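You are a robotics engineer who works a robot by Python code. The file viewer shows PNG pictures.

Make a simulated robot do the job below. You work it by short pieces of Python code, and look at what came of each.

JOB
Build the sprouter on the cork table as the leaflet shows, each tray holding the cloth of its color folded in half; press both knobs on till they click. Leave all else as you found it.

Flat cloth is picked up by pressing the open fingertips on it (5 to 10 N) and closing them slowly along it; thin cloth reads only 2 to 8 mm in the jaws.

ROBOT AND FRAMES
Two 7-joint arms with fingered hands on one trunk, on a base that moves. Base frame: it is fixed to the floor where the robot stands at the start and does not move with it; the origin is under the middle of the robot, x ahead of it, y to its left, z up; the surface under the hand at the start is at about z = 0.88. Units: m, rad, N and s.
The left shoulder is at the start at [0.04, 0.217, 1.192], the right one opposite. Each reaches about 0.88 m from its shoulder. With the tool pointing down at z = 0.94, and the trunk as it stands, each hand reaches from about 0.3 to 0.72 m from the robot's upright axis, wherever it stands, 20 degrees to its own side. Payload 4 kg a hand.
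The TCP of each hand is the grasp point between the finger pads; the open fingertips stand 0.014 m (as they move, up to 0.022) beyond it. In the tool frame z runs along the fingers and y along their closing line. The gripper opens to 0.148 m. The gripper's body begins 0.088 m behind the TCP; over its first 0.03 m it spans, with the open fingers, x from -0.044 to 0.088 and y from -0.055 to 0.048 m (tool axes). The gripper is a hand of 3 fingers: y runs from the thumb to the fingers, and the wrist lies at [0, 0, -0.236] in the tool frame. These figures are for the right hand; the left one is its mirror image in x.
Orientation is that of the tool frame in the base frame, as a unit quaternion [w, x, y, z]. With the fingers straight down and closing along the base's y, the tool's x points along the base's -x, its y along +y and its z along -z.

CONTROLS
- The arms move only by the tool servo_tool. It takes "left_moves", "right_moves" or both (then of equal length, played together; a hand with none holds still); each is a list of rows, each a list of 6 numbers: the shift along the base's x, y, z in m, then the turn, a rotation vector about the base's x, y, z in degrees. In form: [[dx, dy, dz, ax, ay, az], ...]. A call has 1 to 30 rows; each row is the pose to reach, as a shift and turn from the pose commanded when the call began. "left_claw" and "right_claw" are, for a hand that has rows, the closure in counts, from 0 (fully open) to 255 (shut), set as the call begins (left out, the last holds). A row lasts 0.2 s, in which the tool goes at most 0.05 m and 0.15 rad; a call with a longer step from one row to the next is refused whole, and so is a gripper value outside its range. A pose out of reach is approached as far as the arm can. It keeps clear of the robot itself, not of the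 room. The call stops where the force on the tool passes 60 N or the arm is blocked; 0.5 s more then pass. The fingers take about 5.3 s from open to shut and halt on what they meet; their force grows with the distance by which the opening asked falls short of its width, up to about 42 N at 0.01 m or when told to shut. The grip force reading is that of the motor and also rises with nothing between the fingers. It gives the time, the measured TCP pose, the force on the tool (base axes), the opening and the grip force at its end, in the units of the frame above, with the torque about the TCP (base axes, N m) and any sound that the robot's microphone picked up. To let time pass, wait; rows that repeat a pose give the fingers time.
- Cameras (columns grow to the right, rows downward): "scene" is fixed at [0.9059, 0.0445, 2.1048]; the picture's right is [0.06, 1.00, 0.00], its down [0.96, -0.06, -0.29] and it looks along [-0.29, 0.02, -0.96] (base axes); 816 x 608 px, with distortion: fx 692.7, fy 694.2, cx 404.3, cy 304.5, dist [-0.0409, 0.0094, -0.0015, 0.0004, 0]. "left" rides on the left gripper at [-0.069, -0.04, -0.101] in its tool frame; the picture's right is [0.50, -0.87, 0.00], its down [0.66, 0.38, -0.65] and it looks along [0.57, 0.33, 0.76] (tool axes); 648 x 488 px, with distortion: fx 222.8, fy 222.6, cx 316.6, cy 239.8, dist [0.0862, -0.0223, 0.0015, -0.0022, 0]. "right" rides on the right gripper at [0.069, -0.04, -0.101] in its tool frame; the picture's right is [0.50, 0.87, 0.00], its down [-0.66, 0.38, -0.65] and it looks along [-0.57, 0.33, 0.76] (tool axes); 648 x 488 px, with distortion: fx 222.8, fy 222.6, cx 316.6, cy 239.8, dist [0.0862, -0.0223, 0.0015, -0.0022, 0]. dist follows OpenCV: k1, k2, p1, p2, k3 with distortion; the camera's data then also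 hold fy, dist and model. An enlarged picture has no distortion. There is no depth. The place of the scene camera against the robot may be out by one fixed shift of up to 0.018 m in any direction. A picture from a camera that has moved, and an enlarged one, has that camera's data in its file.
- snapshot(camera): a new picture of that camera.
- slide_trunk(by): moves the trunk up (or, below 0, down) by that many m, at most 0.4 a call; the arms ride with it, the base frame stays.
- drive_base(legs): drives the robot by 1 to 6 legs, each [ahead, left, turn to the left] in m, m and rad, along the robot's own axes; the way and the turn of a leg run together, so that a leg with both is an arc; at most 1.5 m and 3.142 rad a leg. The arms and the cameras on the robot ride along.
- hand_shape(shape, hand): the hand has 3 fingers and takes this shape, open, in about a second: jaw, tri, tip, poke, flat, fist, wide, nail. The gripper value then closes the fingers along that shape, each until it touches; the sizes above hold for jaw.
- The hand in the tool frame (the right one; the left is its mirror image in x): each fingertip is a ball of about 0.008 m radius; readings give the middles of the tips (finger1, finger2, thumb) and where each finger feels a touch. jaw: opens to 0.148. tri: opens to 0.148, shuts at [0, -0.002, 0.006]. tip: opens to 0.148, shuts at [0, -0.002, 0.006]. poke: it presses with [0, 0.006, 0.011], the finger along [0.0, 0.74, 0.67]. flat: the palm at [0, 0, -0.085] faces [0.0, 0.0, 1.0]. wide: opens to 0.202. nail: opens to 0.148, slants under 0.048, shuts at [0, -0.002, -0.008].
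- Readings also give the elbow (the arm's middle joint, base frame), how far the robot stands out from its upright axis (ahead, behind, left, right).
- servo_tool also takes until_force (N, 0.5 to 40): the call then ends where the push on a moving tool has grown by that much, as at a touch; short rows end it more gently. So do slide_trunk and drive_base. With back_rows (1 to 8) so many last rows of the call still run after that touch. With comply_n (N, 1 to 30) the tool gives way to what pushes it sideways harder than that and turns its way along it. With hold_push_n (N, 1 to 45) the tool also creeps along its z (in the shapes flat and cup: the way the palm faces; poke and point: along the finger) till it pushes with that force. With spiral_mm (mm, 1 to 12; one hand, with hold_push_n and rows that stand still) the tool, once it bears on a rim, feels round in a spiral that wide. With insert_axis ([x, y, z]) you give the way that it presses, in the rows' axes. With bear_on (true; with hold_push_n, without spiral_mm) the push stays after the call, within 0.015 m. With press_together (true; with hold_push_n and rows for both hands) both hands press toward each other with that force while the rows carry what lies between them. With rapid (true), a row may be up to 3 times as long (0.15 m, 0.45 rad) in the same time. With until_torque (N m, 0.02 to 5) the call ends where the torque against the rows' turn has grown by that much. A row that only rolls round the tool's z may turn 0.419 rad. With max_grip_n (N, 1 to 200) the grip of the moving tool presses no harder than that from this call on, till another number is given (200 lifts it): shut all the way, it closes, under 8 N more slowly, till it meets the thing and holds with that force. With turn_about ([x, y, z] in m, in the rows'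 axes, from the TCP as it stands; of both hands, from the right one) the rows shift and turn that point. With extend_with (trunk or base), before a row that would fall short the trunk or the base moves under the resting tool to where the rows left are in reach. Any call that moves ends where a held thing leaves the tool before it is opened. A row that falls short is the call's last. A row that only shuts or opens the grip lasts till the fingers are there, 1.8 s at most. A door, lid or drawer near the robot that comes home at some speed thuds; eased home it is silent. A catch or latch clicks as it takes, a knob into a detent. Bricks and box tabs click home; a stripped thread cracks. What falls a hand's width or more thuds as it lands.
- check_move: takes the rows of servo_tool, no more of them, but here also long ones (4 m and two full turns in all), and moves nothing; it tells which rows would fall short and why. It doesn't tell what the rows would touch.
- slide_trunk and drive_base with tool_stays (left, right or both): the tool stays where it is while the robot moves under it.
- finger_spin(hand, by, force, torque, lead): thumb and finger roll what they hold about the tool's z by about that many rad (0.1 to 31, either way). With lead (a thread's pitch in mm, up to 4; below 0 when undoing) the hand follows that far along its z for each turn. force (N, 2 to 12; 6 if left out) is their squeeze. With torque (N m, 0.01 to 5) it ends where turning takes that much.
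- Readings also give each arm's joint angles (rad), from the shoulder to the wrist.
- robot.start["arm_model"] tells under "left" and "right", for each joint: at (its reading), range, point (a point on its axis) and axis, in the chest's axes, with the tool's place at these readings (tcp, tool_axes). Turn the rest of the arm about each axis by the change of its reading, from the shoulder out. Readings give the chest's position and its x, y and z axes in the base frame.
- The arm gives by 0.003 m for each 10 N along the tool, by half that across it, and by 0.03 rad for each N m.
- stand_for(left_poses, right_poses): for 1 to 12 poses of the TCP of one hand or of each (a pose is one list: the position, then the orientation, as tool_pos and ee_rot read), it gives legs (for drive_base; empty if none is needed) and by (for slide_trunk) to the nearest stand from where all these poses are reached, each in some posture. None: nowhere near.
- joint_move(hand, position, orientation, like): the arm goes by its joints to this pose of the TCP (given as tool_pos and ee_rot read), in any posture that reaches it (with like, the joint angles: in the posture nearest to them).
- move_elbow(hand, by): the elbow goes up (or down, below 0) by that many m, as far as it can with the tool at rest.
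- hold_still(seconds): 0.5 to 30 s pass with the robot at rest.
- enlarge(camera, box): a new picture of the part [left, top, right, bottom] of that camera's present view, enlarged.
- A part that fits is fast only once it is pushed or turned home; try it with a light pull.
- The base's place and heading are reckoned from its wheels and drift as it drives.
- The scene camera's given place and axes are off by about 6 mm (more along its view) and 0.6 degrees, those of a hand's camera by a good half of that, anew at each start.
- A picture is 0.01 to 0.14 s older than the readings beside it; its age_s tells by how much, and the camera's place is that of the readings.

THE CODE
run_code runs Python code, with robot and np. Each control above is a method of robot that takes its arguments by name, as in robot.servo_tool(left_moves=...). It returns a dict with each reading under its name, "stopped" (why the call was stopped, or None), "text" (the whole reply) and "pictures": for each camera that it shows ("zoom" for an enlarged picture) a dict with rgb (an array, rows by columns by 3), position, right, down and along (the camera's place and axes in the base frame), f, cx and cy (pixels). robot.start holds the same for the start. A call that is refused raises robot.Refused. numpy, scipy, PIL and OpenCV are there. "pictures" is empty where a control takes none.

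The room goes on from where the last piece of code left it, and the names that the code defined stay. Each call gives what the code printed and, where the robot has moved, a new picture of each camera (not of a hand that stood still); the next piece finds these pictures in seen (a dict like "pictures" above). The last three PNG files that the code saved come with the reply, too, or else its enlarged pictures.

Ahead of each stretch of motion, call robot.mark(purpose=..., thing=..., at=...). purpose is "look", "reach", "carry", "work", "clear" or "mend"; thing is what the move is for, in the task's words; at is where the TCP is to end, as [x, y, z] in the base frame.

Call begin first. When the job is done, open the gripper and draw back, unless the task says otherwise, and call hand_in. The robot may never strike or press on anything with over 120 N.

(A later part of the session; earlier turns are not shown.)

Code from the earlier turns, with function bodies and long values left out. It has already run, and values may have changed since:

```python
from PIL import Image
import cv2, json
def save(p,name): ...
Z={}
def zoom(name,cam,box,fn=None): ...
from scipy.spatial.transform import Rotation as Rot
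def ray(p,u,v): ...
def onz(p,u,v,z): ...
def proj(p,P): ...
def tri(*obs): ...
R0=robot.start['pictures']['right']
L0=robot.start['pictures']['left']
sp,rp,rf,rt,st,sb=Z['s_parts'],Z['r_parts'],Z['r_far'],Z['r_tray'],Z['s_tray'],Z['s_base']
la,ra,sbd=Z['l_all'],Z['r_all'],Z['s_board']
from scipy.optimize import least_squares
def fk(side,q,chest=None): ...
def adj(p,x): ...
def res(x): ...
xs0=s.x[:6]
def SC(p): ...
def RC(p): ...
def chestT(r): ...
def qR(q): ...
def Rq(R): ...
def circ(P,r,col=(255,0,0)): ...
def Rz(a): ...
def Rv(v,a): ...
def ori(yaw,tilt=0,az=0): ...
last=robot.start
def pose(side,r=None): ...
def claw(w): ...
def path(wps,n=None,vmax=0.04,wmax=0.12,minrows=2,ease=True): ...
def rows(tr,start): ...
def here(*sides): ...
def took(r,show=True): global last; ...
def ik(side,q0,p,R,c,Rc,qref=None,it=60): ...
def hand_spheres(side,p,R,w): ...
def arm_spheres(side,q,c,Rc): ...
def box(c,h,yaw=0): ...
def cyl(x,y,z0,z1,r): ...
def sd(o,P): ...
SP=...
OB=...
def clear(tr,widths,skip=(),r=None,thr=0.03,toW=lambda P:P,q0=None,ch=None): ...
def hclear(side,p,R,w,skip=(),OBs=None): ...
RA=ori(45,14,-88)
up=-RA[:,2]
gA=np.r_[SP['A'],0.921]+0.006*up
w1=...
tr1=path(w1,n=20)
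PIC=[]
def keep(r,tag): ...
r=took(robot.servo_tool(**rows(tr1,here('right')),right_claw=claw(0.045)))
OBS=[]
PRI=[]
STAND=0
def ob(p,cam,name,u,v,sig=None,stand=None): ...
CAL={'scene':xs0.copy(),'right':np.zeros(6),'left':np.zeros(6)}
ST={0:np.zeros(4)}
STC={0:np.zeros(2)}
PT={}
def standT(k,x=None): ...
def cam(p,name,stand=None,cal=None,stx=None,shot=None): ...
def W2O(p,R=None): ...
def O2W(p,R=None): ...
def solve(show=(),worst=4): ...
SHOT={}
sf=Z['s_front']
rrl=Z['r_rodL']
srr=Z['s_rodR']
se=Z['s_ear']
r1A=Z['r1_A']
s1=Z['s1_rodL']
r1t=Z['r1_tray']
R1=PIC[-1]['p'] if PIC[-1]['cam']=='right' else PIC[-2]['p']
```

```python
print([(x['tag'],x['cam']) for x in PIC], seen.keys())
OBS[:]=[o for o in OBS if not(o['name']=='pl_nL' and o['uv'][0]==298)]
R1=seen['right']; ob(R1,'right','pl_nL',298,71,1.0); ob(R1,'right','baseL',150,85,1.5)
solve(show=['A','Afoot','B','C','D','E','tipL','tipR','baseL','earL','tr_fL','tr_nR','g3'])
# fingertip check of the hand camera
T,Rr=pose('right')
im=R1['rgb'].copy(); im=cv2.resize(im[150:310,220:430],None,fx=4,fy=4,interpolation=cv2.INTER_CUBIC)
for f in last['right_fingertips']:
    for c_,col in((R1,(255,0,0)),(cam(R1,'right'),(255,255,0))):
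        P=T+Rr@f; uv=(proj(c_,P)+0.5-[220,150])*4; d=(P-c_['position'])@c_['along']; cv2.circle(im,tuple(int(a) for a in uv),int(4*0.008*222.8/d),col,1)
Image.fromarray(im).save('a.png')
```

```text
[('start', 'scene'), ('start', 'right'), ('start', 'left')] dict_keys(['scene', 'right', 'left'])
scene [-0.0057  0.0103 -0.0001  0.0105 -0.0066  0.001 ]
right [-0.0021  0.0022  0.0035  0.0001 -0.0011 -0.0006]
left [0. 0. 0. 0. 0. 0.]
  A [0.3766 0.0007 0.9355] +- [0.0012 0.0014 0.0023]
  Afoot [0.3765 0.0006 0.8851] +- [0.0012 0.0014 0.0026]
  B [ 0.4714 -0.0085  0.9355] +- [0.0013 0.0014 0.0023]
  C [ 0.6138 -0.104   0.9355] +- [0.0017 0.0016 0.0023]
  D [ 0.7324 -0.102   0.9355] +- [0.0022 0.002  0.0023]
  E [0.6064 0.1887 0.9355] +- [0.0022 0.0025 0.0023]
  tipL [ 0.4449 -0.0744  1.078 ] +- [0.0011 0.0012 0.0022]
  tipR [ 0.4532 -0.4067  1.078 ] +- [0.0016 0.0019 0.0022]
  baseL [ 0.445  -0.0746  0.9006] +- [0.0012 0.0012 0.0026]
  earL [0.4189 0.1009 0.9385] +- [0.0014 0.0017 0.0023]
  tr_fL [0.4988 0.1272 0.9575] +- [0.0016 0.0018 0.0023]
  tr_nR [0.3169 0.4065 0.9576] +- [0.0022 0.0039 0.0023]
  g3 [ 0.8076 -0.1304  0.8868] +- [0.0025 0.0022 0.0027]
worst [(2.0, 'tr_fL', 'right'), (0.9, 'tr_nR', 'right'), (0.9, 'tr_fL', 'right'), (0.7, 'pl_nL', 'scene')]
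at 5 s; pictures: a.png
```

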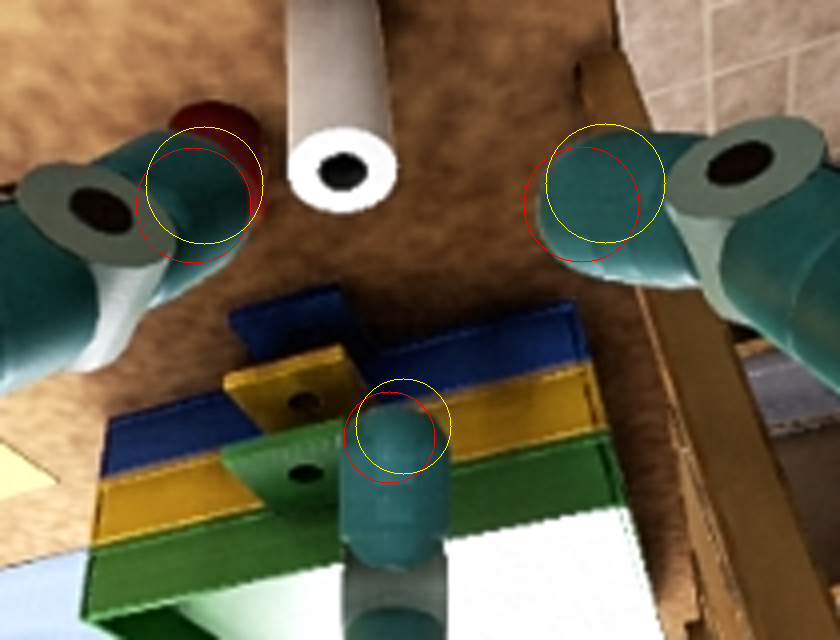

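```python
import inspect
def nomcam(side):
    sx=1 if side=='right' else -1
    al=np.array([-sx*0.866*0.6532,0.5*0.6532,0.7572]); ri=np.array([0.5,sx*0.866,0]); dn=np.cross(al,ri)
    return dict(position=np.array([sx*0.0691,-0.0399,-0.1006]),right=ri,down=dn,along=al)
def toolcam(side,p,cal=None):
    "picture p's camera in the tool frame"
    x=CAL[side] if cal is None else cal
    q={**{k:v for k,v in p.items() if k!='rgb'},**nomcam(side)}
    B=np.array([q['right'],q['down'],q['along']]).T
    return adj(q,np.r_[B@x[:3],B@x[3:6]])
def toolpose(side,p):
    n=nomcam(side); R=np.array([p['right'],p['down'],p['along']]).T@np.array([n['right'],n['down'],n['along']])
    R=Rot.from_matrix(R).as_matrix(); return np.array(p['position'])-R@n['position'],R
for p,r_ in((R0,robot.start),(R1,last)):
    a,b=toolpose('right',p);c_,d=pose('right',r_);print(a-c_,Rot.from_matrix(b@d.T).as_rotvec())
a,b=toolpose('left',L0);c_,d=pose('left',robot.start);print(a-c_,Rot.from_matrix(b@d.T).as_rotvec())
CALPRI=[]
_solve_src=None
def solve(show=(),worst=4):
    names=sorted({o['name'] for o in OBS}); shots=sorted({o['shot'] for o in OBS if o['cam']!='scene'}); stands=[k for k in ST if k]
    for n in names:
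        if n not in PT:
            oo=[(cam(o['p'],o['cam'],o['stand']),*o['uv']) for o in OBS if o['name']==n]
            PT[n]=tri(*oo)[0] if len({o['shot'] for o in OBS if o['name']==n})>1 else onz(*oo[0],0.93)
    I={};x0=[]
    def add(k,v): I[k]=np.arange(len(x0),len(x0)+len(v)); x0.extend(v)
    for k in CAL: add(k,CAL[k])
    for k in stands: add(('st',k),ST[k])
    for k in shots: add(k,SHOT.get(k,np.zeros(6)))
    for n in names: add(('p',n),PT[n])
    terms=[]
    terms.append(([I['scene']],lambda a:a/np.r_[[0.012]*3,[0.008]*3]))
    for k in('left','right'): terms.append(([I[k]],lambda a:a/np.r_[[0.002]*3,[0.004]*3]))
    for k in stands: terms.append(([I[('st',k)]],lambda a:a/np.array([0.05,0.05,0.05,0.0007])))
    for k in shots: terms.append(([I[k]],lambda a:a/np.r_[[0.0004]*3,[0.0012]*3]))
    for ns,f in PRI:
        if all(n in names for n in ns): terms.append(([I[('p',n)] for n in ns],f))
    for ks,f in CALPRI: terms.append(([I[k] for k in ks],f))
    n0=len(terms)
    for o in OBS:
        if o['cam']=='scene': terms.append(([I['scene'],I[('p',o['name'])]],lambda a,P,o=o:(proj(cam(o['p'],'scene',cal=a),P)-o['uv'])/o['sig']))
        elif o['stand']: terms.append(([I[o['cam']],I[o['shot']],I[('st',o['stand'])],I[('p',o['name'])]],lambda a,s,t,P,o=o:(proj(cam(o['p'],o['cam'],o['stand'],a,t,s),P)-o['uv'])/o['sig']))
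        else: terms.append(([I[o['cam']],I[o['shot']],I[('p',o['name'])]],lambda a,s,P,o=o:(proj(cam(o['p'],o['cam'],0,a,None,s),P)-o['uv'])/o['sig']))
    x=np.array(x0,float)
    for it in range(6):
        H=np.zeros((len(x),len(x)));g=np.zeros(len(x));E=[]
        for m_,(ix,f) in enumerate(terms):
            a=[x[i] for i in ix]; e=np.atleast_1d(f(*a)).astype(float); J=[]
            for m,i in enumerate(ix):
                for j in range(len(i)):
                    b=[v.copy() for v in a]; b[m][j]+=1e-6; J.append((np.atleast_1d(f(*b))-e)/1e-6)
            J=np.array(J).T; al=np.concatenate(ix); w=1/max(1,np.linalg.norm(e)/3) if m_>=n0 else 1; E.append(e)
            H[np.ix_(al,al)]+=w*J.T@J; g[al]+=w*J.T@e
        H+=np.eye(len(x))*10; dx=-np.linalg.solve(H,g); x+=dx
        if np.abs(dx).max()<3e-5: break
    C=np.linalg.inv(H)
    for k in CAL: CAL[k]=x[I[k]]
    for k in stands: ST[k]=x[I[('st',k)]]
    for k in shots: SHOT[k]=x[I[k]]
    for n in names: PT[n]=x[I[('p',n)]]
    for k in CAL: print(k,CAL[k])
    if STAND: print('stand',STAND,ST[STAND],np.sqrt(np.diag(C)[I[('st',STAND)]]))
    for n in show: print(' ',n,PT[n],'+-',np.sqrt(np.diag(C)[I[('p',n)]]))
    bad=sorted([(round(float(np.linalg.norm(e)),1),o['name'],o['cam']) for e,o in zip(E[n0:],OBS)],reverse=True)[:worst]; print('worst',bad)
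ft=np.array(last['right_fingertips'])
CALPRI.append((['right'],lambda a,ft=ft:np.r_[(proj(toolcam('right',R1,a),ft[[0,2]])[:,0].mean()-319.0)/0.7,(proj(toolcam('right',R1,a),ft[[0,2]])[:,1].mean()-200.5)/2.5,(proj(toolcam('right',R1,a),ft[1])[0]-318.25)/0.6]))
# fingertips seen by the scene camera
def scene_tool(p,P,u,v,sig): CALPRI.append((['scene'],lambda a,p={k:x for k,x in p.items() if k!='rgb'},P=P:(proj(cam(p,'scene',cal=a),P)-[u,v])/sig))
T,Rr=pose('right'); scene_tool(s1,T+Rr@ft[2],379,122,7)
T0,R0r=pose('right',robot.start); f0=np.array(robot.start['right_fingertips'])
for i,uv in enumerate([(585,131),(589,503),(230,326)]): scene_tool(Z['s_hand'],T0+R0r@f0[i],*uv,7)
solve(show=['A','Afoot','B','C','tipL','tipR','baseL','g3'])
print([f(*[CAL[k] for k in ks]).round(1) for ks,f in CALPRI])
```

```text
[ 0.0005  0.0007 -0.0003] [ 0.0014 -0.0003 -0.0007]
[ 0.0003  0.0007 -0.0002] [ 0.0018  0.0007 -0.0008]
[-0.0001 -0.0002  0.    ] [-0.0005  0.0012 -0.0013]
scene [-0.0071  0.0114 -0.0019  0.0108 -0.0069  0.0025]
right [-0.0012  0.0007  0.0046  0.0004 -0.0001 -0.0017]
left [0. 0. 0. 0. 0. 0.]
  A [0.3755 0.0012 0.9336] +- [0.0006 0.0009 0.0016]
  Afoot [0.3755 0.0012 0.8831] +- [0.0006 0.0009 0.0019]
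  B [ 0.4704 -0.0078  0.9336] +- [0.0007 0.0008 0.0016]
  C [ 0.6129 -0.1031  0.9335] +- [0.0013 0.0011 0.0016]
  tipL [ 0.444  -0.0738  1.0761] +- [0.0006 0.0006 0.0014]
  tipR [ 0.4528 -0.406   1.0761] +- [0.0014 0.0016 0.0014]
  baseL [ 0.4441 -0.0739  0.8985] +- [0.0006 0.0007 0.0018]
  g3 [ 0.8068 -0.1292  0.8847] +- [0.0021 0.0017 0.002 ]
worst [(2.0, 'tr_fL', 'right'), (0.9, 'tr_nR', 'right'), (0.9, 'tr_fL', 'right'), (0.8, 'pl_nL', 'scene')]
[array([-0.4, -0.6,  0.6]), array([0.2, 0.3]), array([-0.3,  0.2]), array([-0.1, -0.5]), array([0.6, 0.3])]
at 5 s; pictures: none, as the robot has not moved
```

```python
gA=np.r_[PT['A'][:2],0.921]+0.006*up
tr=path([here('right'),{'right':(gA+0.02*up*[0,0.5,1],RA)},{'right':(gA,RA)}],vmax=0.02)
r=took(robot.servo_tool(**rows(tr,here('right')),until_force=6))
print(gA)
if not r['stopped']:
    r=took(robot.servo_tool(right_moves=[[0]*6],right_claw=255,max_grip_n=10))
print(r['right_fingertips'])
zoom('h','right',[255,165,385,295])
```

```text
t 8.2 stopped: None
  left [0.2578, 0.1795, 1.2395] F [0.1, -0.1, -0.1] M [0.01, 0.03, 0.0] w 0.1479 g 0.0
  right [0.3751, 0.0001, 0.9271] F [0.2, 1.7, -0.4] M [-0.28, 0.03, 0.0] w 0.0447 g 0.0
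  | right joints allow a turn about the tool's z of: [1.571, -5.236]
[ 0.3756 -0.0002  0.9268]
t 10.0 stopped: None
  left [0.2578, 0.1794, 1.2395] F [-0.1, 0.3, -0.1] M [-0.05, -0.01, 0.01] w 0.1479 g 0.1
  right [0.375, 0.0001, 0.9269] F [0.2, 1.8, -0.4] M [-0.31, 0.04, 0.02] w 0.0169 g 10.0
  | left_mean force: [-0.06, 0.06, -0.04]
  | right_mean force: [0.13, 1.76, -0.32]
  | right_touch: [[0.0092, 0.0046, 0.0046], [-0.0087, 0.0039, 0.0041], [0.0005, -0.0098, 0.0062]]
  | right joints allow a turn about the tool's z of: [1.571, -5.236]
[[0.0128, 0.0066, 0.0055], [-0.0127, 0.0085, 0.005], [0.0001, -0.015, 0.0049]]
at 10 s; pictures: scene, right, h.png
```

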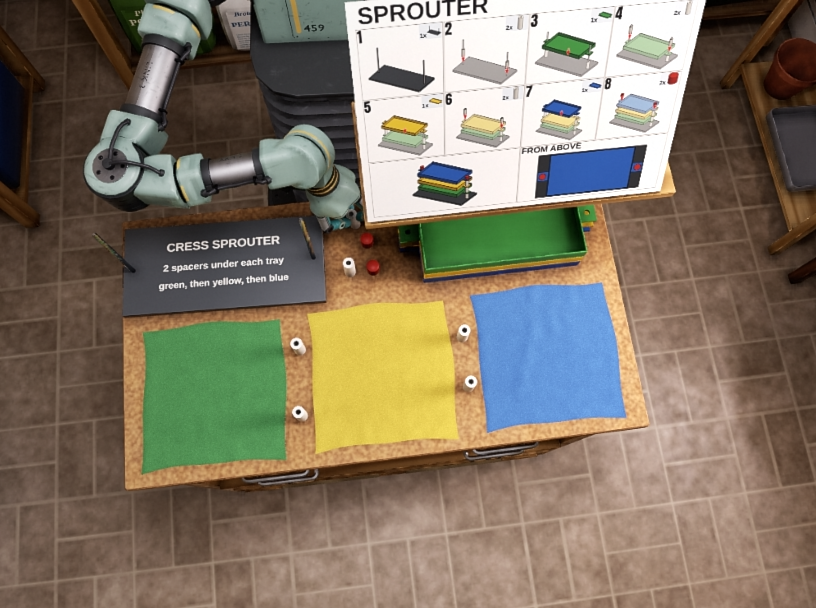

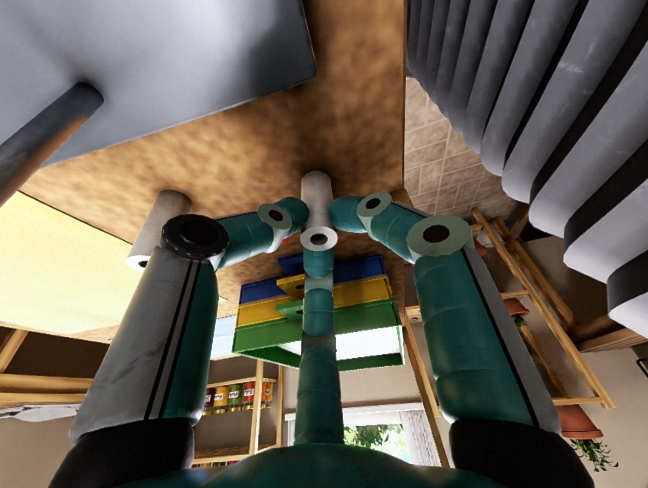

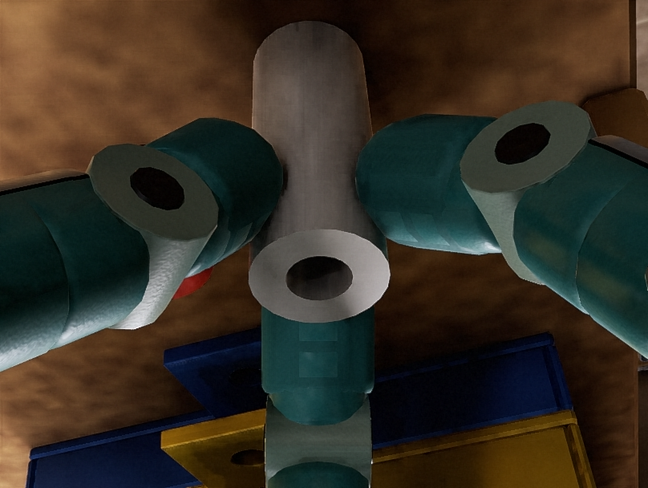

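```python
from scipy.ndimage import map_coordinates, gaussian_filter
def frame(a):
    a=a/np.linalg.norm(a); e=np.cross(a,[1,0,0.1]); e/=np.linalg.norm(e); return a,e,np.cross(a,e)
def cyl_pts(c,top,ax,R,r,h,parts='oifs'):
    "model edge points (3D) and tangents; ax from top to foot"
    a,e1,e2=frame(ax); v=c['position']-top; vp=v-(v@a)*a; dist=np.linalg.norm(vp); e1=vp/dist; e2=np.cross(a,e1); al=np.arccos(min(0.999,R/dist))
    P=[];T=[];K=[]
    def arc(cn,rad,th,k):
        for t in th: P.append(cn+rad*(np.cos(t)*e1+np.sin(t)*e2));T.append(-np.sin(t)*e1+np.cos(t)*e2);K.append(k)
    if 'o' in parts: arc(top,R,np.linspace(0,2*np.pi,40,endpoint=False),'o')
    if 'i' in parts: arc(top,r,np.linspace(0,2*np.pi,24,endpoint=False),'i')
    if 'f' in parts: arc(top+h*a,R,np.linspace(-al,al,24),'f')
    if 's' in parts:
        for t in(-al,al):
            for u in np.linspace(0.55,0.97,10): P.append(top+u*h*a+R*(np.cos(t)*e1+np.sin(t)*e2));T.append(a);K.append('s')
    return np.array(P),np.array(T),K
def edge_fit(rgb,c,model,x0,prior,wins=(12,6,3),draw=None):
    G=gaussian_filter(np.sqrt(rgb.astype(float)+4),(1,1,0)); x=np.array(x0,float)
    for wn in wins:
        P,T=model(x)[:2]; uv=proj(c,P); t=proj(c,P+1e-4*T)-uv; t/=np.linalg.norm(t,axis=1)[:,None]; n=np.stack([-t[:,1],t[:,0]],1)
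        s=np.arange(-wn-1,wn+1.01,0.25); S=uv[:,None]+s[None,:,None]*n[:,None]
        val=np.mean([np.stack([map_coordinates(G[...,k],[S[...,1]+o*t[:,None,1],S[...,0]+o*t[:,None,0]],order=1,mode='nearest') for k in range(3)],-1) for o in(-2,0,2)],0)
        g=np.linalg.norm(val[:,8:]-val[:,:-8],axis=2); g=g*(1-0.3*(s[4:-4]/wn)**2); j=g.argmax(1); gm=g.max(1); E=uv+s[4:-4][j][:,None]*n
        ins=(uv[:,0]>3)&(uv[:,1]>3)&(uv[:,0]<rgb.shape[1]-4)&(uv[:,1]<rgb.shape[0]-4)
        w=np.clip(gm/0.8,0,1)*ins
        f=lambda x:np.r_[w*((proj(c,model(x)[0])-E)*n).sum(1)/1.0,prior(x)]
        so=least_squares(f,x,loss='cauchy',x_scale='jac',diff_step=None); x=so.x
    e=np.abs(so.fun[:len(w)][w>0.5])
    if draw:
        im=rgb.copy()
        for q in proj(c,model(x)[0]): cv2.circle(im,(int(round(q[0])),int(round(q[1]))),1,(255,0,255),-1)
        Image.fromarray(im).save(draw)
    return x,(round(float(np.median(e)),2),round(float((e<1.5).mean()),2))
c=cam(r1A,'right')
x,q=edge_fit(r1A['rgb'],c,lambda x:cyl_pts(c,x[:3],np.array([0,0,-1.]),*x[3:6]),np.r_[PT['A'],0.01,0.0045,0.05],lambda x:[(x[2]-PT['A'][2])/1e-4]);print(x,q)
x,q=edge_fit(r1A['rgb'],c,lambda x:cyl_pts(c,x[:3],np.array([0,0,-1.]),*x[3:6]),np.r_[PT['A'],0.01,0.0045,0.05],lambda x:[(x[3]-0.01)/1e-5]);print(x,q)
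c=cam(s1,'scene')
for n in 'AB':
    x,q=edge_fit(s1['rgb'],c,lambda x:cyl_pts(c,x[:3],np.array([0,0,-1.]),*x[3:6]),np.r_[PT[n],0.01,0.0045,0.05],lambda x:[(x[2]-PT['A'][2])/1e-4],wins=(6,3));print(x,q)
h=Z['h'];c=cam(h,'right')
x,q=edge_fit(h['rgb'],c,lambda x:cyl_pts(c,x[:3],np.array([x[3],x[4],-1.]),0.01,0.0045,0.05),np.r_[PT['A'],0,0],lambda x:x[3:5]/0.1,wins=(20,10,5,3),draw='a.png');print(x,q)
T,Rr=pose('right');print('touch centre',T+Rr@[0.0003,-0.0004,0.005])
```

```text
[0.3756 0.0011 0.9336 0.01   0.0047 0.0497] (0.02, 1.0)
[0.3757 0.0011 0.9335 0.01   0.0047 0.0497] (0.02, 1.0)
[0.3756 0.0012 0.9336 0.01   0.0046 0.05  ] (0.04, 0.98)
[ 0.4702 -0.0079  0.9336  0.01    0.0046  0.0496] (0.07, 0.99)
[ 0.3757 -0.0003  0.9345 -0.0168  0.1059] (0.25, 0.99)
touch centre [0.375  0.0009 0.9219]
at 10 s; pictures: a.png
```

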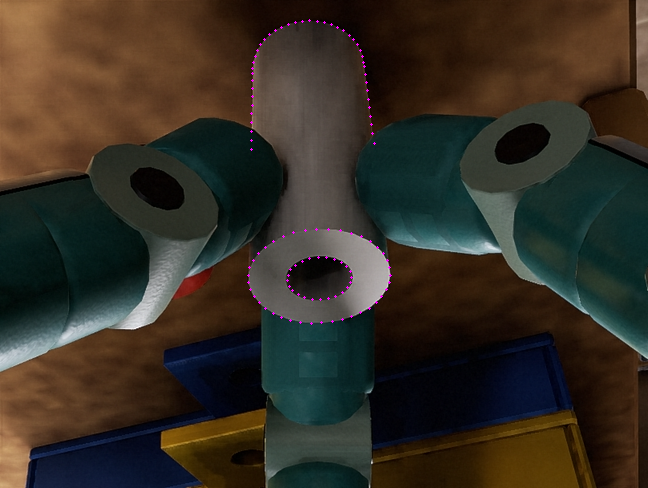

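```python
SR,Sr,SH=0.01,0.00465,0.0498
HELD={}
def fit_held(side,x0=None,draw='h.png'):
    p=robot.enlarge(camera=side,box=[255,160,385,290] if side=='right' else [250,160,380,290])['pictures']['zoom']; c=toolcam(side,p)
    x0=HELD.get(side,np.array([0,0,-0.007,0,0])) if x0 is None else x0; best=None
    for dx in([0,0],[-x0[3],-x0[4]],[0.1,0],[-0.1,0],[0,0.1],[0,-0.1]):
        xi=x0+np.r_[-0.012*np.array(dx),0,dx]
        x,q=edge_fit(p['rgb'],c,lambda x:cyl_pts(c,x[:3],np.array([x[3],x[4],1.]),SR,Sr,SH),xi,lambda x:x[3:5]/0.3,wins=(20,10,5,3))
        if best is None or (q[1],-q[0])>(best[1][1],-best[1][0]): best=(x,q)
        if q[1]>0.93: break
    x,q=edge_fit(p['rgb'],c,lambda x:cyl_pts(c,x[:3],np.array([x[3],x[4],1.]),SR,Sr,SH),best[0],lambda x:x[3:5]/0.3,wins=(3,),draw=draw)
    HELD[side]=x; a=np.r_[x[3:5],1];a/=np.linalg.norm(a)
    T,R=toolpose(side,p); print(side,'held',x,q,'at pads',x[:3]+a*(0.005-x[2])/a[2],'axis in room',O2W(T,R)[1]@a,'foot',O2W(T+R@(x[:3]+SH*a)))
    return x[:3]+SH*a,a
def upright(R,a):
    "smallest turn of R that makes tool-frame axis a point down"
    v=R@a; ax=np.cross(v,[0,0,-1]); s=np.linalg.norm(ax)
    return R if s<1e-9 else Rot.from_rotvec(ax/s*np.arcsin(s)).as_matrix()@R
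RODS={'L':PT['tipL'][:2].copy(),'R':PT['tipR'][:2].copy()};ZTIP=PT['tipL'][2]
for k,v in RODS.items(): OB['rod'+k]=cyl(*v,0.89,ZTIP,0.004)
OB.pop('spA')
Rn=ori(45,5,-88); a_=Rr.T@np.array([-0.01,0.16,-1]);a_/=np.linalg.norm(a_)
foot_t=np.array([0,0,0.005])+0.038*a_; Rn=upright(Rr,a_)
pn=np.r_[RODS['L'],ZTIP+0.018]-Rn@foot_t
w=[here('right'),{'right':(T+[-0.004,-0.006,0.04],RA)},{'right':(gA+0.13*up+[-0.014,0,0],RA)},{'right':(np.array([0.385,-0.066,1.135]),ori(45,9,-88))},{'right':(pn,Rn)}]
tr=path(w,vmax=0.03); clear(tr,0.017); print(len(tr))
robot.mark(purpose='carry',thing='first spacer onto the rod',at=[*map(float,RODS['L']),1.0])
r=took(robot.servo_tool(**rows(tr,here('right'))))
foot_t,a_=fit_held('right')
```

```text
right ik err 0.0002 q [ 1.92  0.47 -1.47  1.77 -1.87  2.05  1.45]
 clear: {'r-shelf': (0.028, 'body236', 0), 'r-post1': (0.018, 'palm', 0), 'r-rodL': (0.029, 'palm', 0), 'r-knA': (0.026, 'ftip', 0)}
12
t 13.0 stopped: None
  left [0.2575, 0.1791, 1.2395] F [-0.1, 0.0, -0.1] M [-0.01, -0.02, -0.01] w 0.1479 g 0.1
  right [0.4443, -0.0751, 1.137] F [-0.2, 0.9, -0.5] M [-0.17, -0.03, -0.01] w 0.0166 g 9.7
  | right_touch: [[0.0087, 0.0047, 0.0049], [-0.0093, 0.0038, 0.0043], [-0.0003, -0.0096, 0.0059]]
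  | right joints allow a turn about the tool's z of: [1.92, -4.363]
right held [-0.0009  0.0003 -0.0076  0.1096 -0.0946] (0.24, 0.98) at pads [ 0.0005 -0.0009  0.005 ] axis in room [-0.0095 -0.0509 -0.9987] foot [ 0.4444 -0.0765  1.0947]
at 13 s; pictures: scene, right, h.png
```

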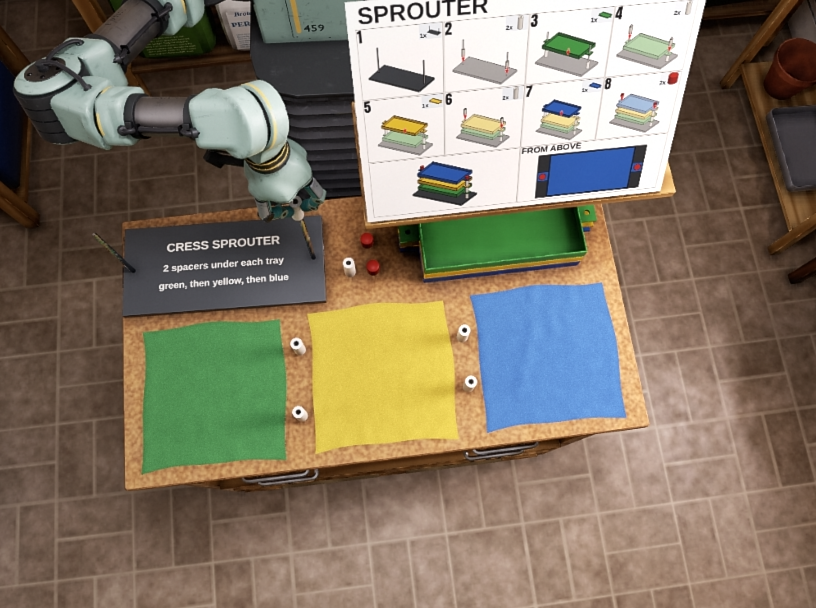

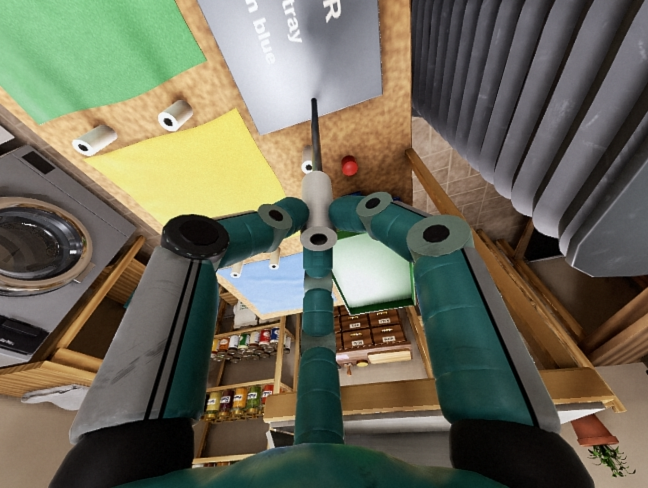

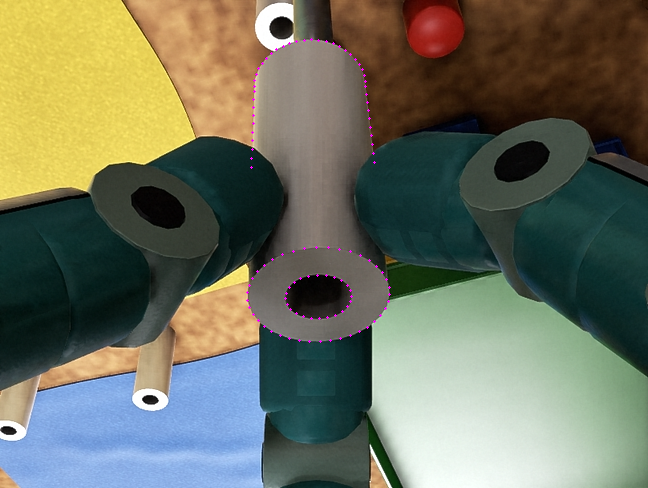

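```python
zoom('r2_rod','right',[240,70,400,190])
zoom('s2_rod','scene',[270,185,340,265])
zoom('r2_C','right',[60,40,270,190])
```

```text
at 13 s; pictures: r2_rod.png, s2_rod.png, r2_C.png
```

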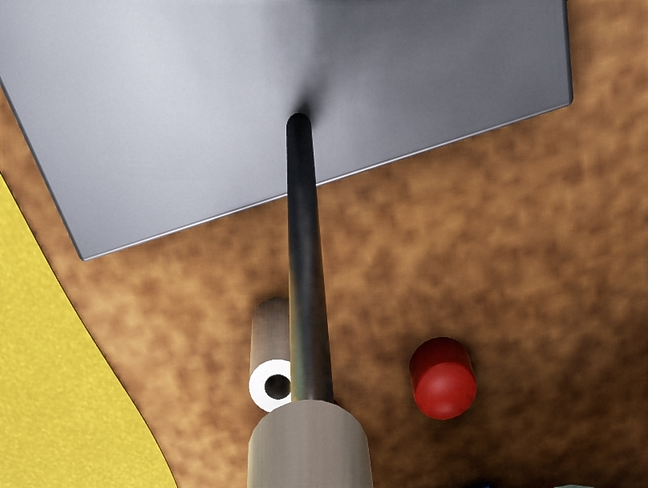

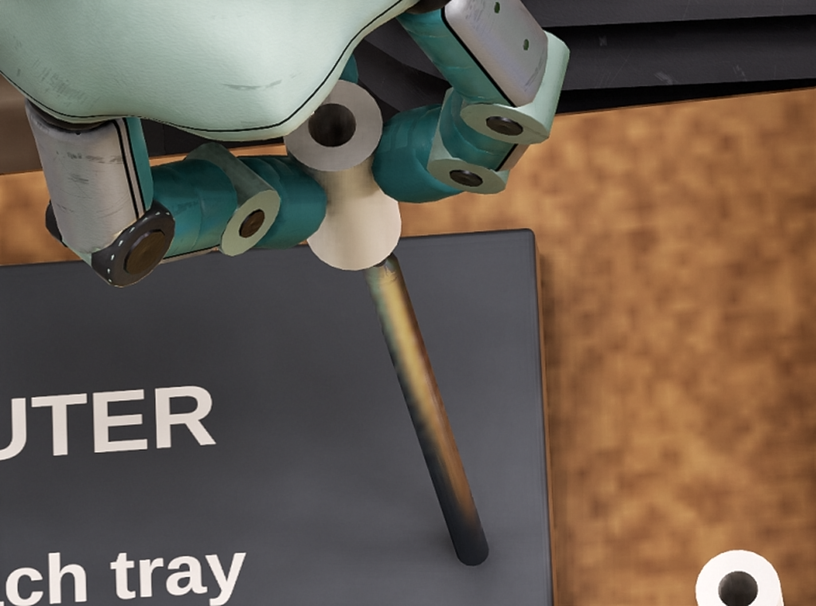

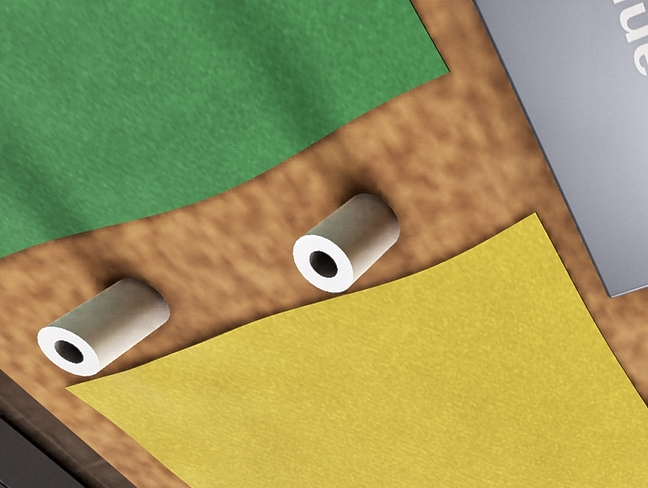

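```python
for n,uv in dict(baseL=(298.5,123),pl_nL=(571,103),pl_fL=(83,258),B=(278,386.5)).items(): ob(Z['r2_rod'],'right',n,*uv)
for n,uv in dict(C=(323,263),D=(68.5,351),g2=(449,71),y1=(536,213),y4=(66,387)).items(): ob(Z['r2_C'],'right',n,*uv)
def held_scene(side,ps,u,v):
    "the held spacer's top seen by hand camera (with range) and by the scene camera"
    T,R=toolpose(side,seen[side]); c0=toolcam(side,seen[side]); B=np.array([c0['right'],c0['down'],c0['along']]); loc=B@(HELD[side][:3]-c0['position'])
    ps={k:x for k,x in ps.items() if k!='rgb'}; ph={k:x for k,x in seen[side].items() if k!='rgb'}
    def f(a,b,st=None,k=STAND):
        c=cam(ph,side,k,b,st); P=c['position']+np.array([c['right'],c['down'],c['along']]).T@loc
        return (proj(cam(ps,'scene',cal=a),P)-[u,v])/(0.0005*ps['f'])
    CALPRI.append((['scene',side]+([('st',STAND)] if STAND else []),f))
held_scene('right',Z['s2_rod'],332,125)
PRI.append((('A','Afoot'),lambda a,b:(a[2]-b[2]-0.0498)/0.0003))
solve(show=['A','B','C','D','tipL','tipR','baseL','g3'])
print([f(*[CAL[k] for k in ks]).round(1) for ks,f in CALPRI])
foot_t,a_=fit_held('right',draw=None)
T,Rr=toolpose('right',seen['right']); print(T,pose('right')[0]); print(proj(cam(Z['s2_rod'],'scene'),T+Rr@foot_t))
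```

```text
scene [-0.0079  0.0105 -0.0031  0.0113 -0.007   0.0024]
right [-0.0013  0.0006  0.0049  0.0009  0.0006 -0.0021]
left [0. 0. 0. 0. 0. 0.]
  A [0.3755 0.0011 0.9337] +- [0.0005 0.0008 0.0015]
  B [ 0.4701 -0.0078  0.9337] +- [0.0006 0.0007 0.0015]
  C [ 0.6126 -0.103   0.9337] +- [0.001  0.0009 0.0015]
  D [ 0.7311 -0.101   0.9337] +- [0.0014 0.0012 0.0015]
  tipL [ 0.4439 -0.0738  1.0762] +- [0.0005 0.0006 0.0014]
  tipR [ 0.4527 -0.4056  1.0761] +- [0.0013 0.0014 0.0014]
  baseL [ 0.4439 -0.074   0.8987] +- [0.0005 0.0006 0.0017]
  g3 [ 0.8061 -0.1291  0.885 ] +- [0.0018 0.0016 0.0018]
worst [(2.0, 'tr_fL', 'right'), (1.0, 'pl_nL', 'right'), (1.0, 'pl_nL', 'right'), (1.0, 'Afoot', 'right')]
[array([-0.4, -0.5,  0.6]), array([0.3, 0.4]), array([-0.3,  0.2]), array([-0. , -0.4]), array([0.6, 0.3]), array([-0.1,  0.1])]
right held [-0.0009  0.0003 -0.0073  0.11   -0.0947] (0.24, 0.98) at pads [ 0.0004 -0.0009  0.005 ] axis in room [-0.0098 -0.0512 -0.9986] foot [ 0.4444 -0.0765  1.0944]
[ 0.4445 -0.0741  1.1368] [ 0.4443 -0.0751  1.137 ]
[352.8377 225.5432]
at 13 s; pictures: 039_zoom.png
```

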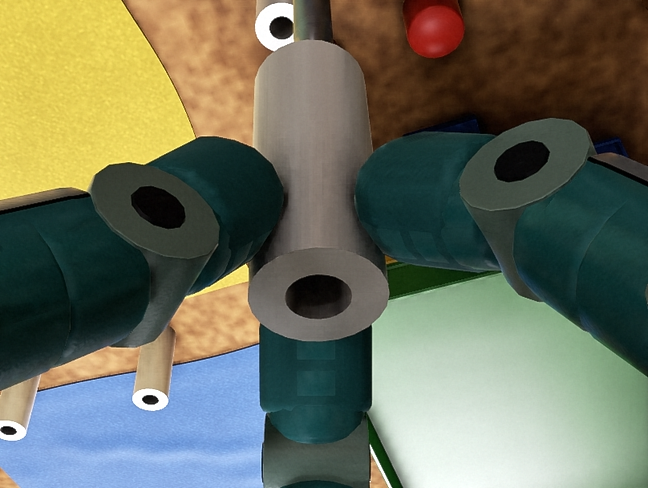

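```python
def campose(side):
    p=robot.snapshot(camera=side)['pictures'][side]; seen[side]=p; return toolpose(side,p)
def thread(held,zfoot,force=5):
    "held: side->(foot_t,axis_t,rod); straighten, centre over the rod and slide down to zfoot"
    start={s:campose(s) for s in held}; w=[start,{},{},{}]
    for s,(ft_,a,rod) in held.items():
        R=upright(start[s][1],a); tip=W2O(np.r_[RODS[rod],ZTIP])
        for k,z in((1,tip[2]+0.006),(2,tip[2]-0.012),(3,zfoot-ZTIP+tip[2])): w[k][s]=(np.r_[tip[:2],z]-R@ft_,R)
    tr=path(w[:2],vmax=0.006,wmax=0.03,ease=False)+path(w[1:3],vmax=0.005,ease=False)+path(w[2:],vmax=0.012,ease=False)
    print(len(tr),{s:w[3][s][0] for s in held})
    return took(robot.servo_tool(**rows(tr,start),until_force=force))
zf=ZTIP-0.077-foot_t[2]; print(zf)
r=thread({'right':(foot_t,a_,'L')},zf)
```

```text
0.9571741216201917
17 {'right': array([ 0.4437, -0.0736,  0.9996])}
t 19.2 stopped: None
  left [0.2578, 0.1791, 1.2395] F [0.2, 0.1, 0.0] M [-0.03, 0.03, 0.0] w 0.1479 g 0.0
  right [0.4434, -0.0744, 0.9998] F [-0.1, 0.9, 0.1] M [-0.17, 0.0, 0.0] w 0.0161 g 9.7
  | right_touch: [[0.0078, 0.0054, 0.0058], [-0.0107, 0.0038, 0.0049], [0.0002, -0.0106, 0.0065]]
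  | right joints allow a turn about the tool's z of: [1.92, -4.712]
at 19 s; pictures: scene, right
```

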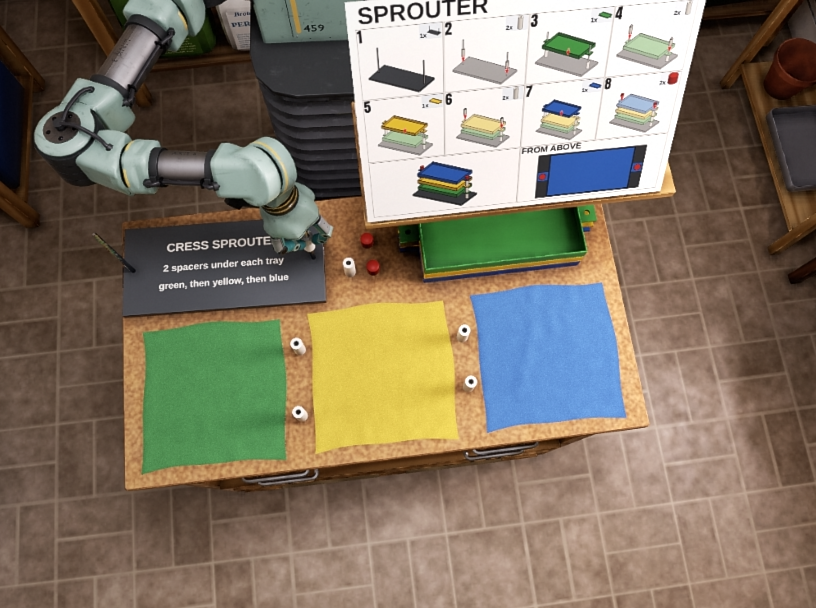

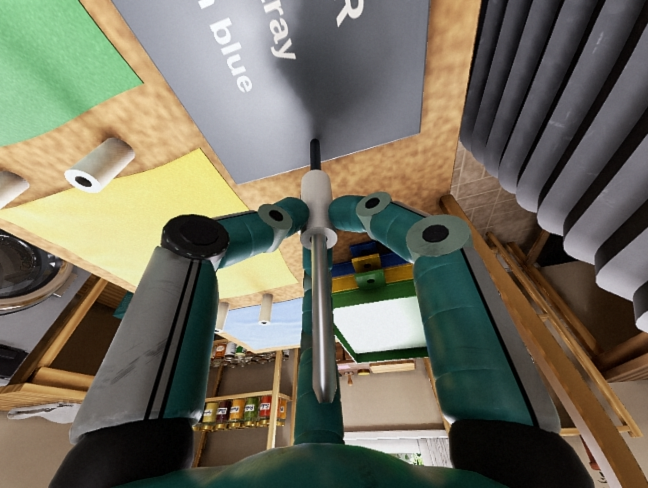

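```python
zoom('r3_tip','right',[270,340,380,430])
s0={'right':campose('right')}; T,Rr=s0['right']
robot.mark(purpose='clear',thing='first spacer',at=[float(T[0]),float(T[1]),1.11])
r=took(robot.servo_tool(right_moves=[[0]*6],right_claw=claw(0.045)),False); print(r['text'][-300:] if 'sound' in r['text'] or 'hear' in r['text'] else 'no sound',r['right_gripper_width'])
RC_=ori(45); gC=np.r_[PT['C'][:2],0.927]
w=[s0,{'right':(T+[0,0,0.095],Rr)},{'right':(T+[0.045,-0.008,0.115],ori(45,5,-88))},{'right':(gC+[-0.02,0,0.11],RC_)},{'right':(gC+[0,0,0.05],RC_)}]
tr=path(w); clear(tr,0.045,skip=('rodL',))
robot.mark(purpose='reach',thing='second spacer',at=list(map(float,gC)))
r=took(robot.servo_tool(**rows(tr,s0)))
def fit_stand(side,name,draw='a.png',p0=None):
    "top centre of a standing spacer from the hand camera"
    p=robot.snapshot(camera=side)['pictures'][side]; P0=PT[name] if p0 is None else p0; uv=proj(cam(p,side),P0-[0,0,0.02]); b=[int(uv[0]-50),int(uv[1]-50),int(uv[0]+50),int(uv[1]+50)]
    z=robot.enlarge(camera=side,box=b)['pictures']['zoom']; c=cam(z,side); best=None
    for d in([0,0],[0.003,0],[-0.003,0],[0,0.003],[0,-0.003],[0.006,0],[-0.006,0],[0,0.006],[0,-0.006]):
        x,q=edge_fit(z['rgb'],c,lambda x:cyl_pts(c,x[:3],np.array([0,0,-1.]),SR,Sr,SH),P0+[*d,0],lambda x:[(x[2]-P0[2])/0.003],wins=(25,12,5,3))
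        if best is None or q[1]>best[1][1]: best=(x,q)
        if q[1]>0.9: break
    x,q=edge_fit(z['rgb'],c,lambda x:cyl_pts(c,x[:3],np.array([0,0,-1.]),SR,Sr,SH),best[0],lambda x:[(x[2]-P0[2])/0.003],wins=(3,),draw=draw)
    print(name,'seen at',x,q,'expected',P0); 
    if q[1]>0.85: ob(z,side,name,*proj(c,x),1.0)
    return x
xC=fit_stand('right','C')
```

```text
no sound 0.046
right ik err 0.0001 q [ 1.67  0.26 -1.71  1.08 -2.01  1.84  1.01]
 clear: {}
t 23.2 stopped: None
  left [0.2572, 0.18, 1.2394] F [0.1, -0.4, -0.5] M [0.08, 0.0, -0.01] w 0.1479 g 0.1
  right [0.6125, -0.1034, 0.9771] F [0.3, 0.5, 0.7] M [-0.07, 0.07, 0.01] w 0.0463 g 0.0
  | right joints allow a turn about the tool's z of: [2.094, -4.014]
C seen at [ 0.613  -0.103   0.9331] (0.25, 1.0) expected [ 0.6126 -0.103   0.9337]
at 23 s; pictures: scene, right, r3_tip.png, a.png
```

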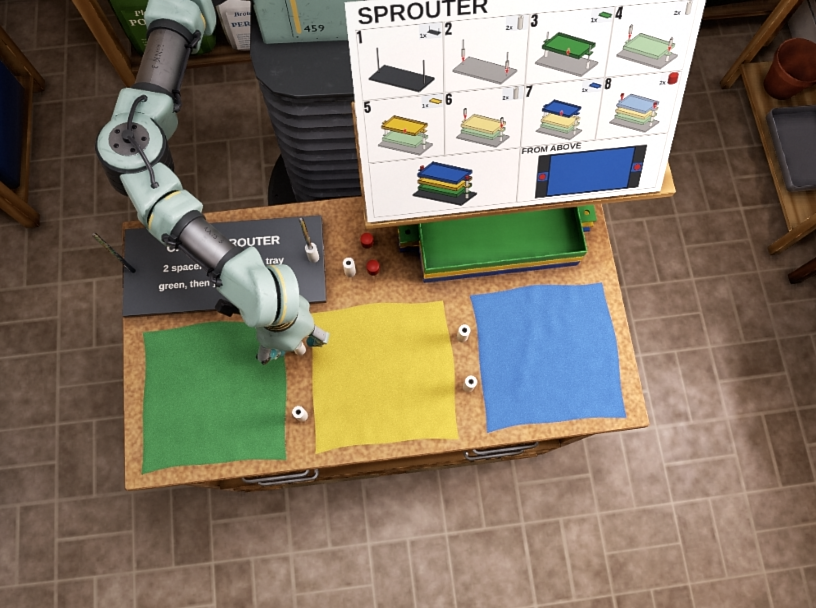

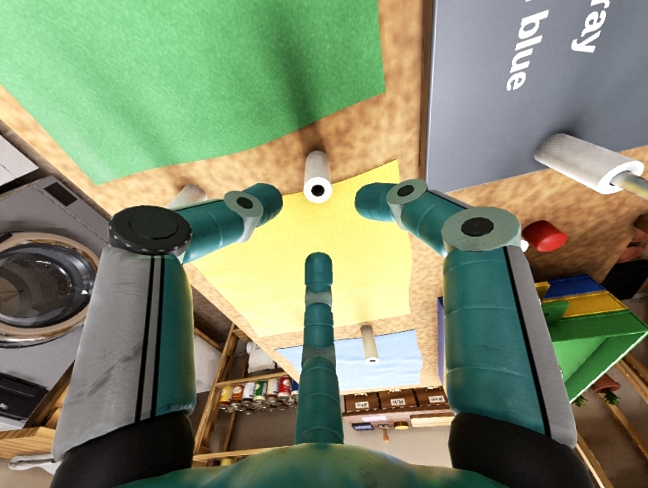

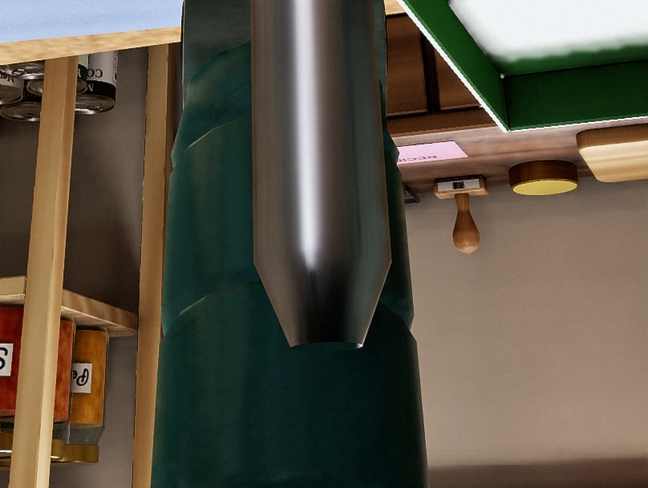

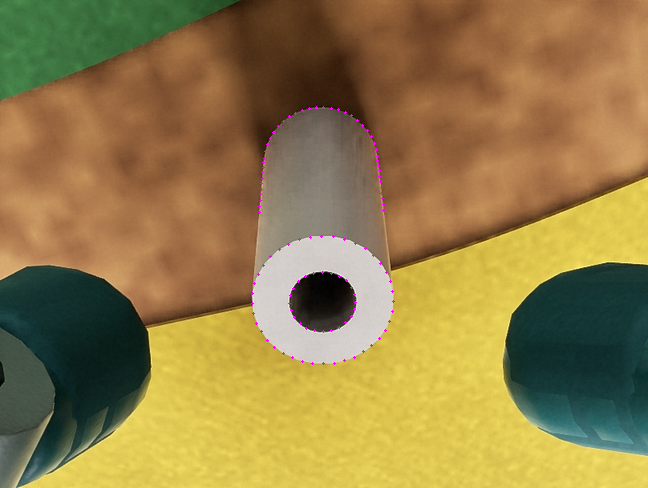

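```python
ob(Z['r3_tip'],'right','tipL',326.5,346.5,2)
s0={'right':campose('right')}
gC=np.r_[xC[:2],0.9285]
tr=path([s0,{'right':(gC,RC_)}],vmax=0.02)
r=took(robot.servo_tool(**rows(tr,s0)),False)
r=took(robot.servo_tool(right_moves=[[0]*6],right_claw=255,max_grip_n=10))
if 0.012<r['right_gripper_width']<0.022:
    s0={'right':campose('right')}; T,Rr=s0['right']
    Rn=ori(20)
    w=[s0,{'right':(T+[0,0,0.07],Rr)},{'right':(np.array([0.55,-0.24,1.12]),ori(35))},{'right':(np.r_[RODS['R'],ZTIP+0.04+0.045],Rn)}]
    tr=path(w); clear(tr,0.017,skip=('spC',))
    robot.mark(purpose='carry',thing='second spacer onto the rod',at=[*map(float,RODS['R']),1.0])
    r=took(robot.servo_tool(**rows(tr,s0)))
    OB.pop('spC')
    foot_t,a_=fit_held('right',np.array([0,0,-0.005,0,0]))
    zoom('r4_rod','right',[265,90,375,200])
```

```text
t 26.7 stopped: None
  left [0.2574, 0.18, 1.2393] F [0.0, -0.1, -0.3] M [0.03, -0.01, -0.01] w 0.1479 g 0.1
  right [0.6129, -0.1038, 0.9286] F [0.5, 0.6, -0.1] M [-0.1, 0.1, 0.01] w 0.0179 g 9.9
  | left_mean force: [0.22, -0.07, -0.37]
  | right_mean force: [0.6, 0.76, -0.14]
  | right_touch: [[0.0085, 0.0047, 0.0057], [-0.0085, 0.0059, 0.0051], [0.0013, -0.0107, 0.0048]]
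  | right joints allow a turn about the tool's z of: [2.269, -4.014]
right ik err 0.0002 q [ 2.26  1.04 -1.92  1.59 -2.06  2.3   0.91]
 clear: {}
t 31.1 stopped: None
  left [0.2574, 0.1782, 1.2396] F [0.1, -0.1, -0.1] M [0.01, 0.02, 0.01] w 0.1479 g 0.1
  right [0.4525, -0.4067, 1.1619] F [0.5, 1.2, 0.0] M [-0.19, 0.1, 0.0] w 0.0177 g 10.0
  | right_touch: [[0.008, 0.0047, 0.0051], [-0.0072, 0.0054, 0.0049], [0.0025, -0.0099, 0.0053]]
  | right joints allow a turn about the tool's z of: [2.443, -4.014]
right held [ 0.0009 -0.0005 -0.0056 -0.0164 -0.0085] (0.24, 1.0) at pads [ 0.0007 -0.0006  0.005 ] axis in room [ 0.0257  0.0009 -0.9997] foot [ 0.4534 -0.4067  1.1174]
at 31 s; pictures: scene, right, h.png, r4_rod.png
```

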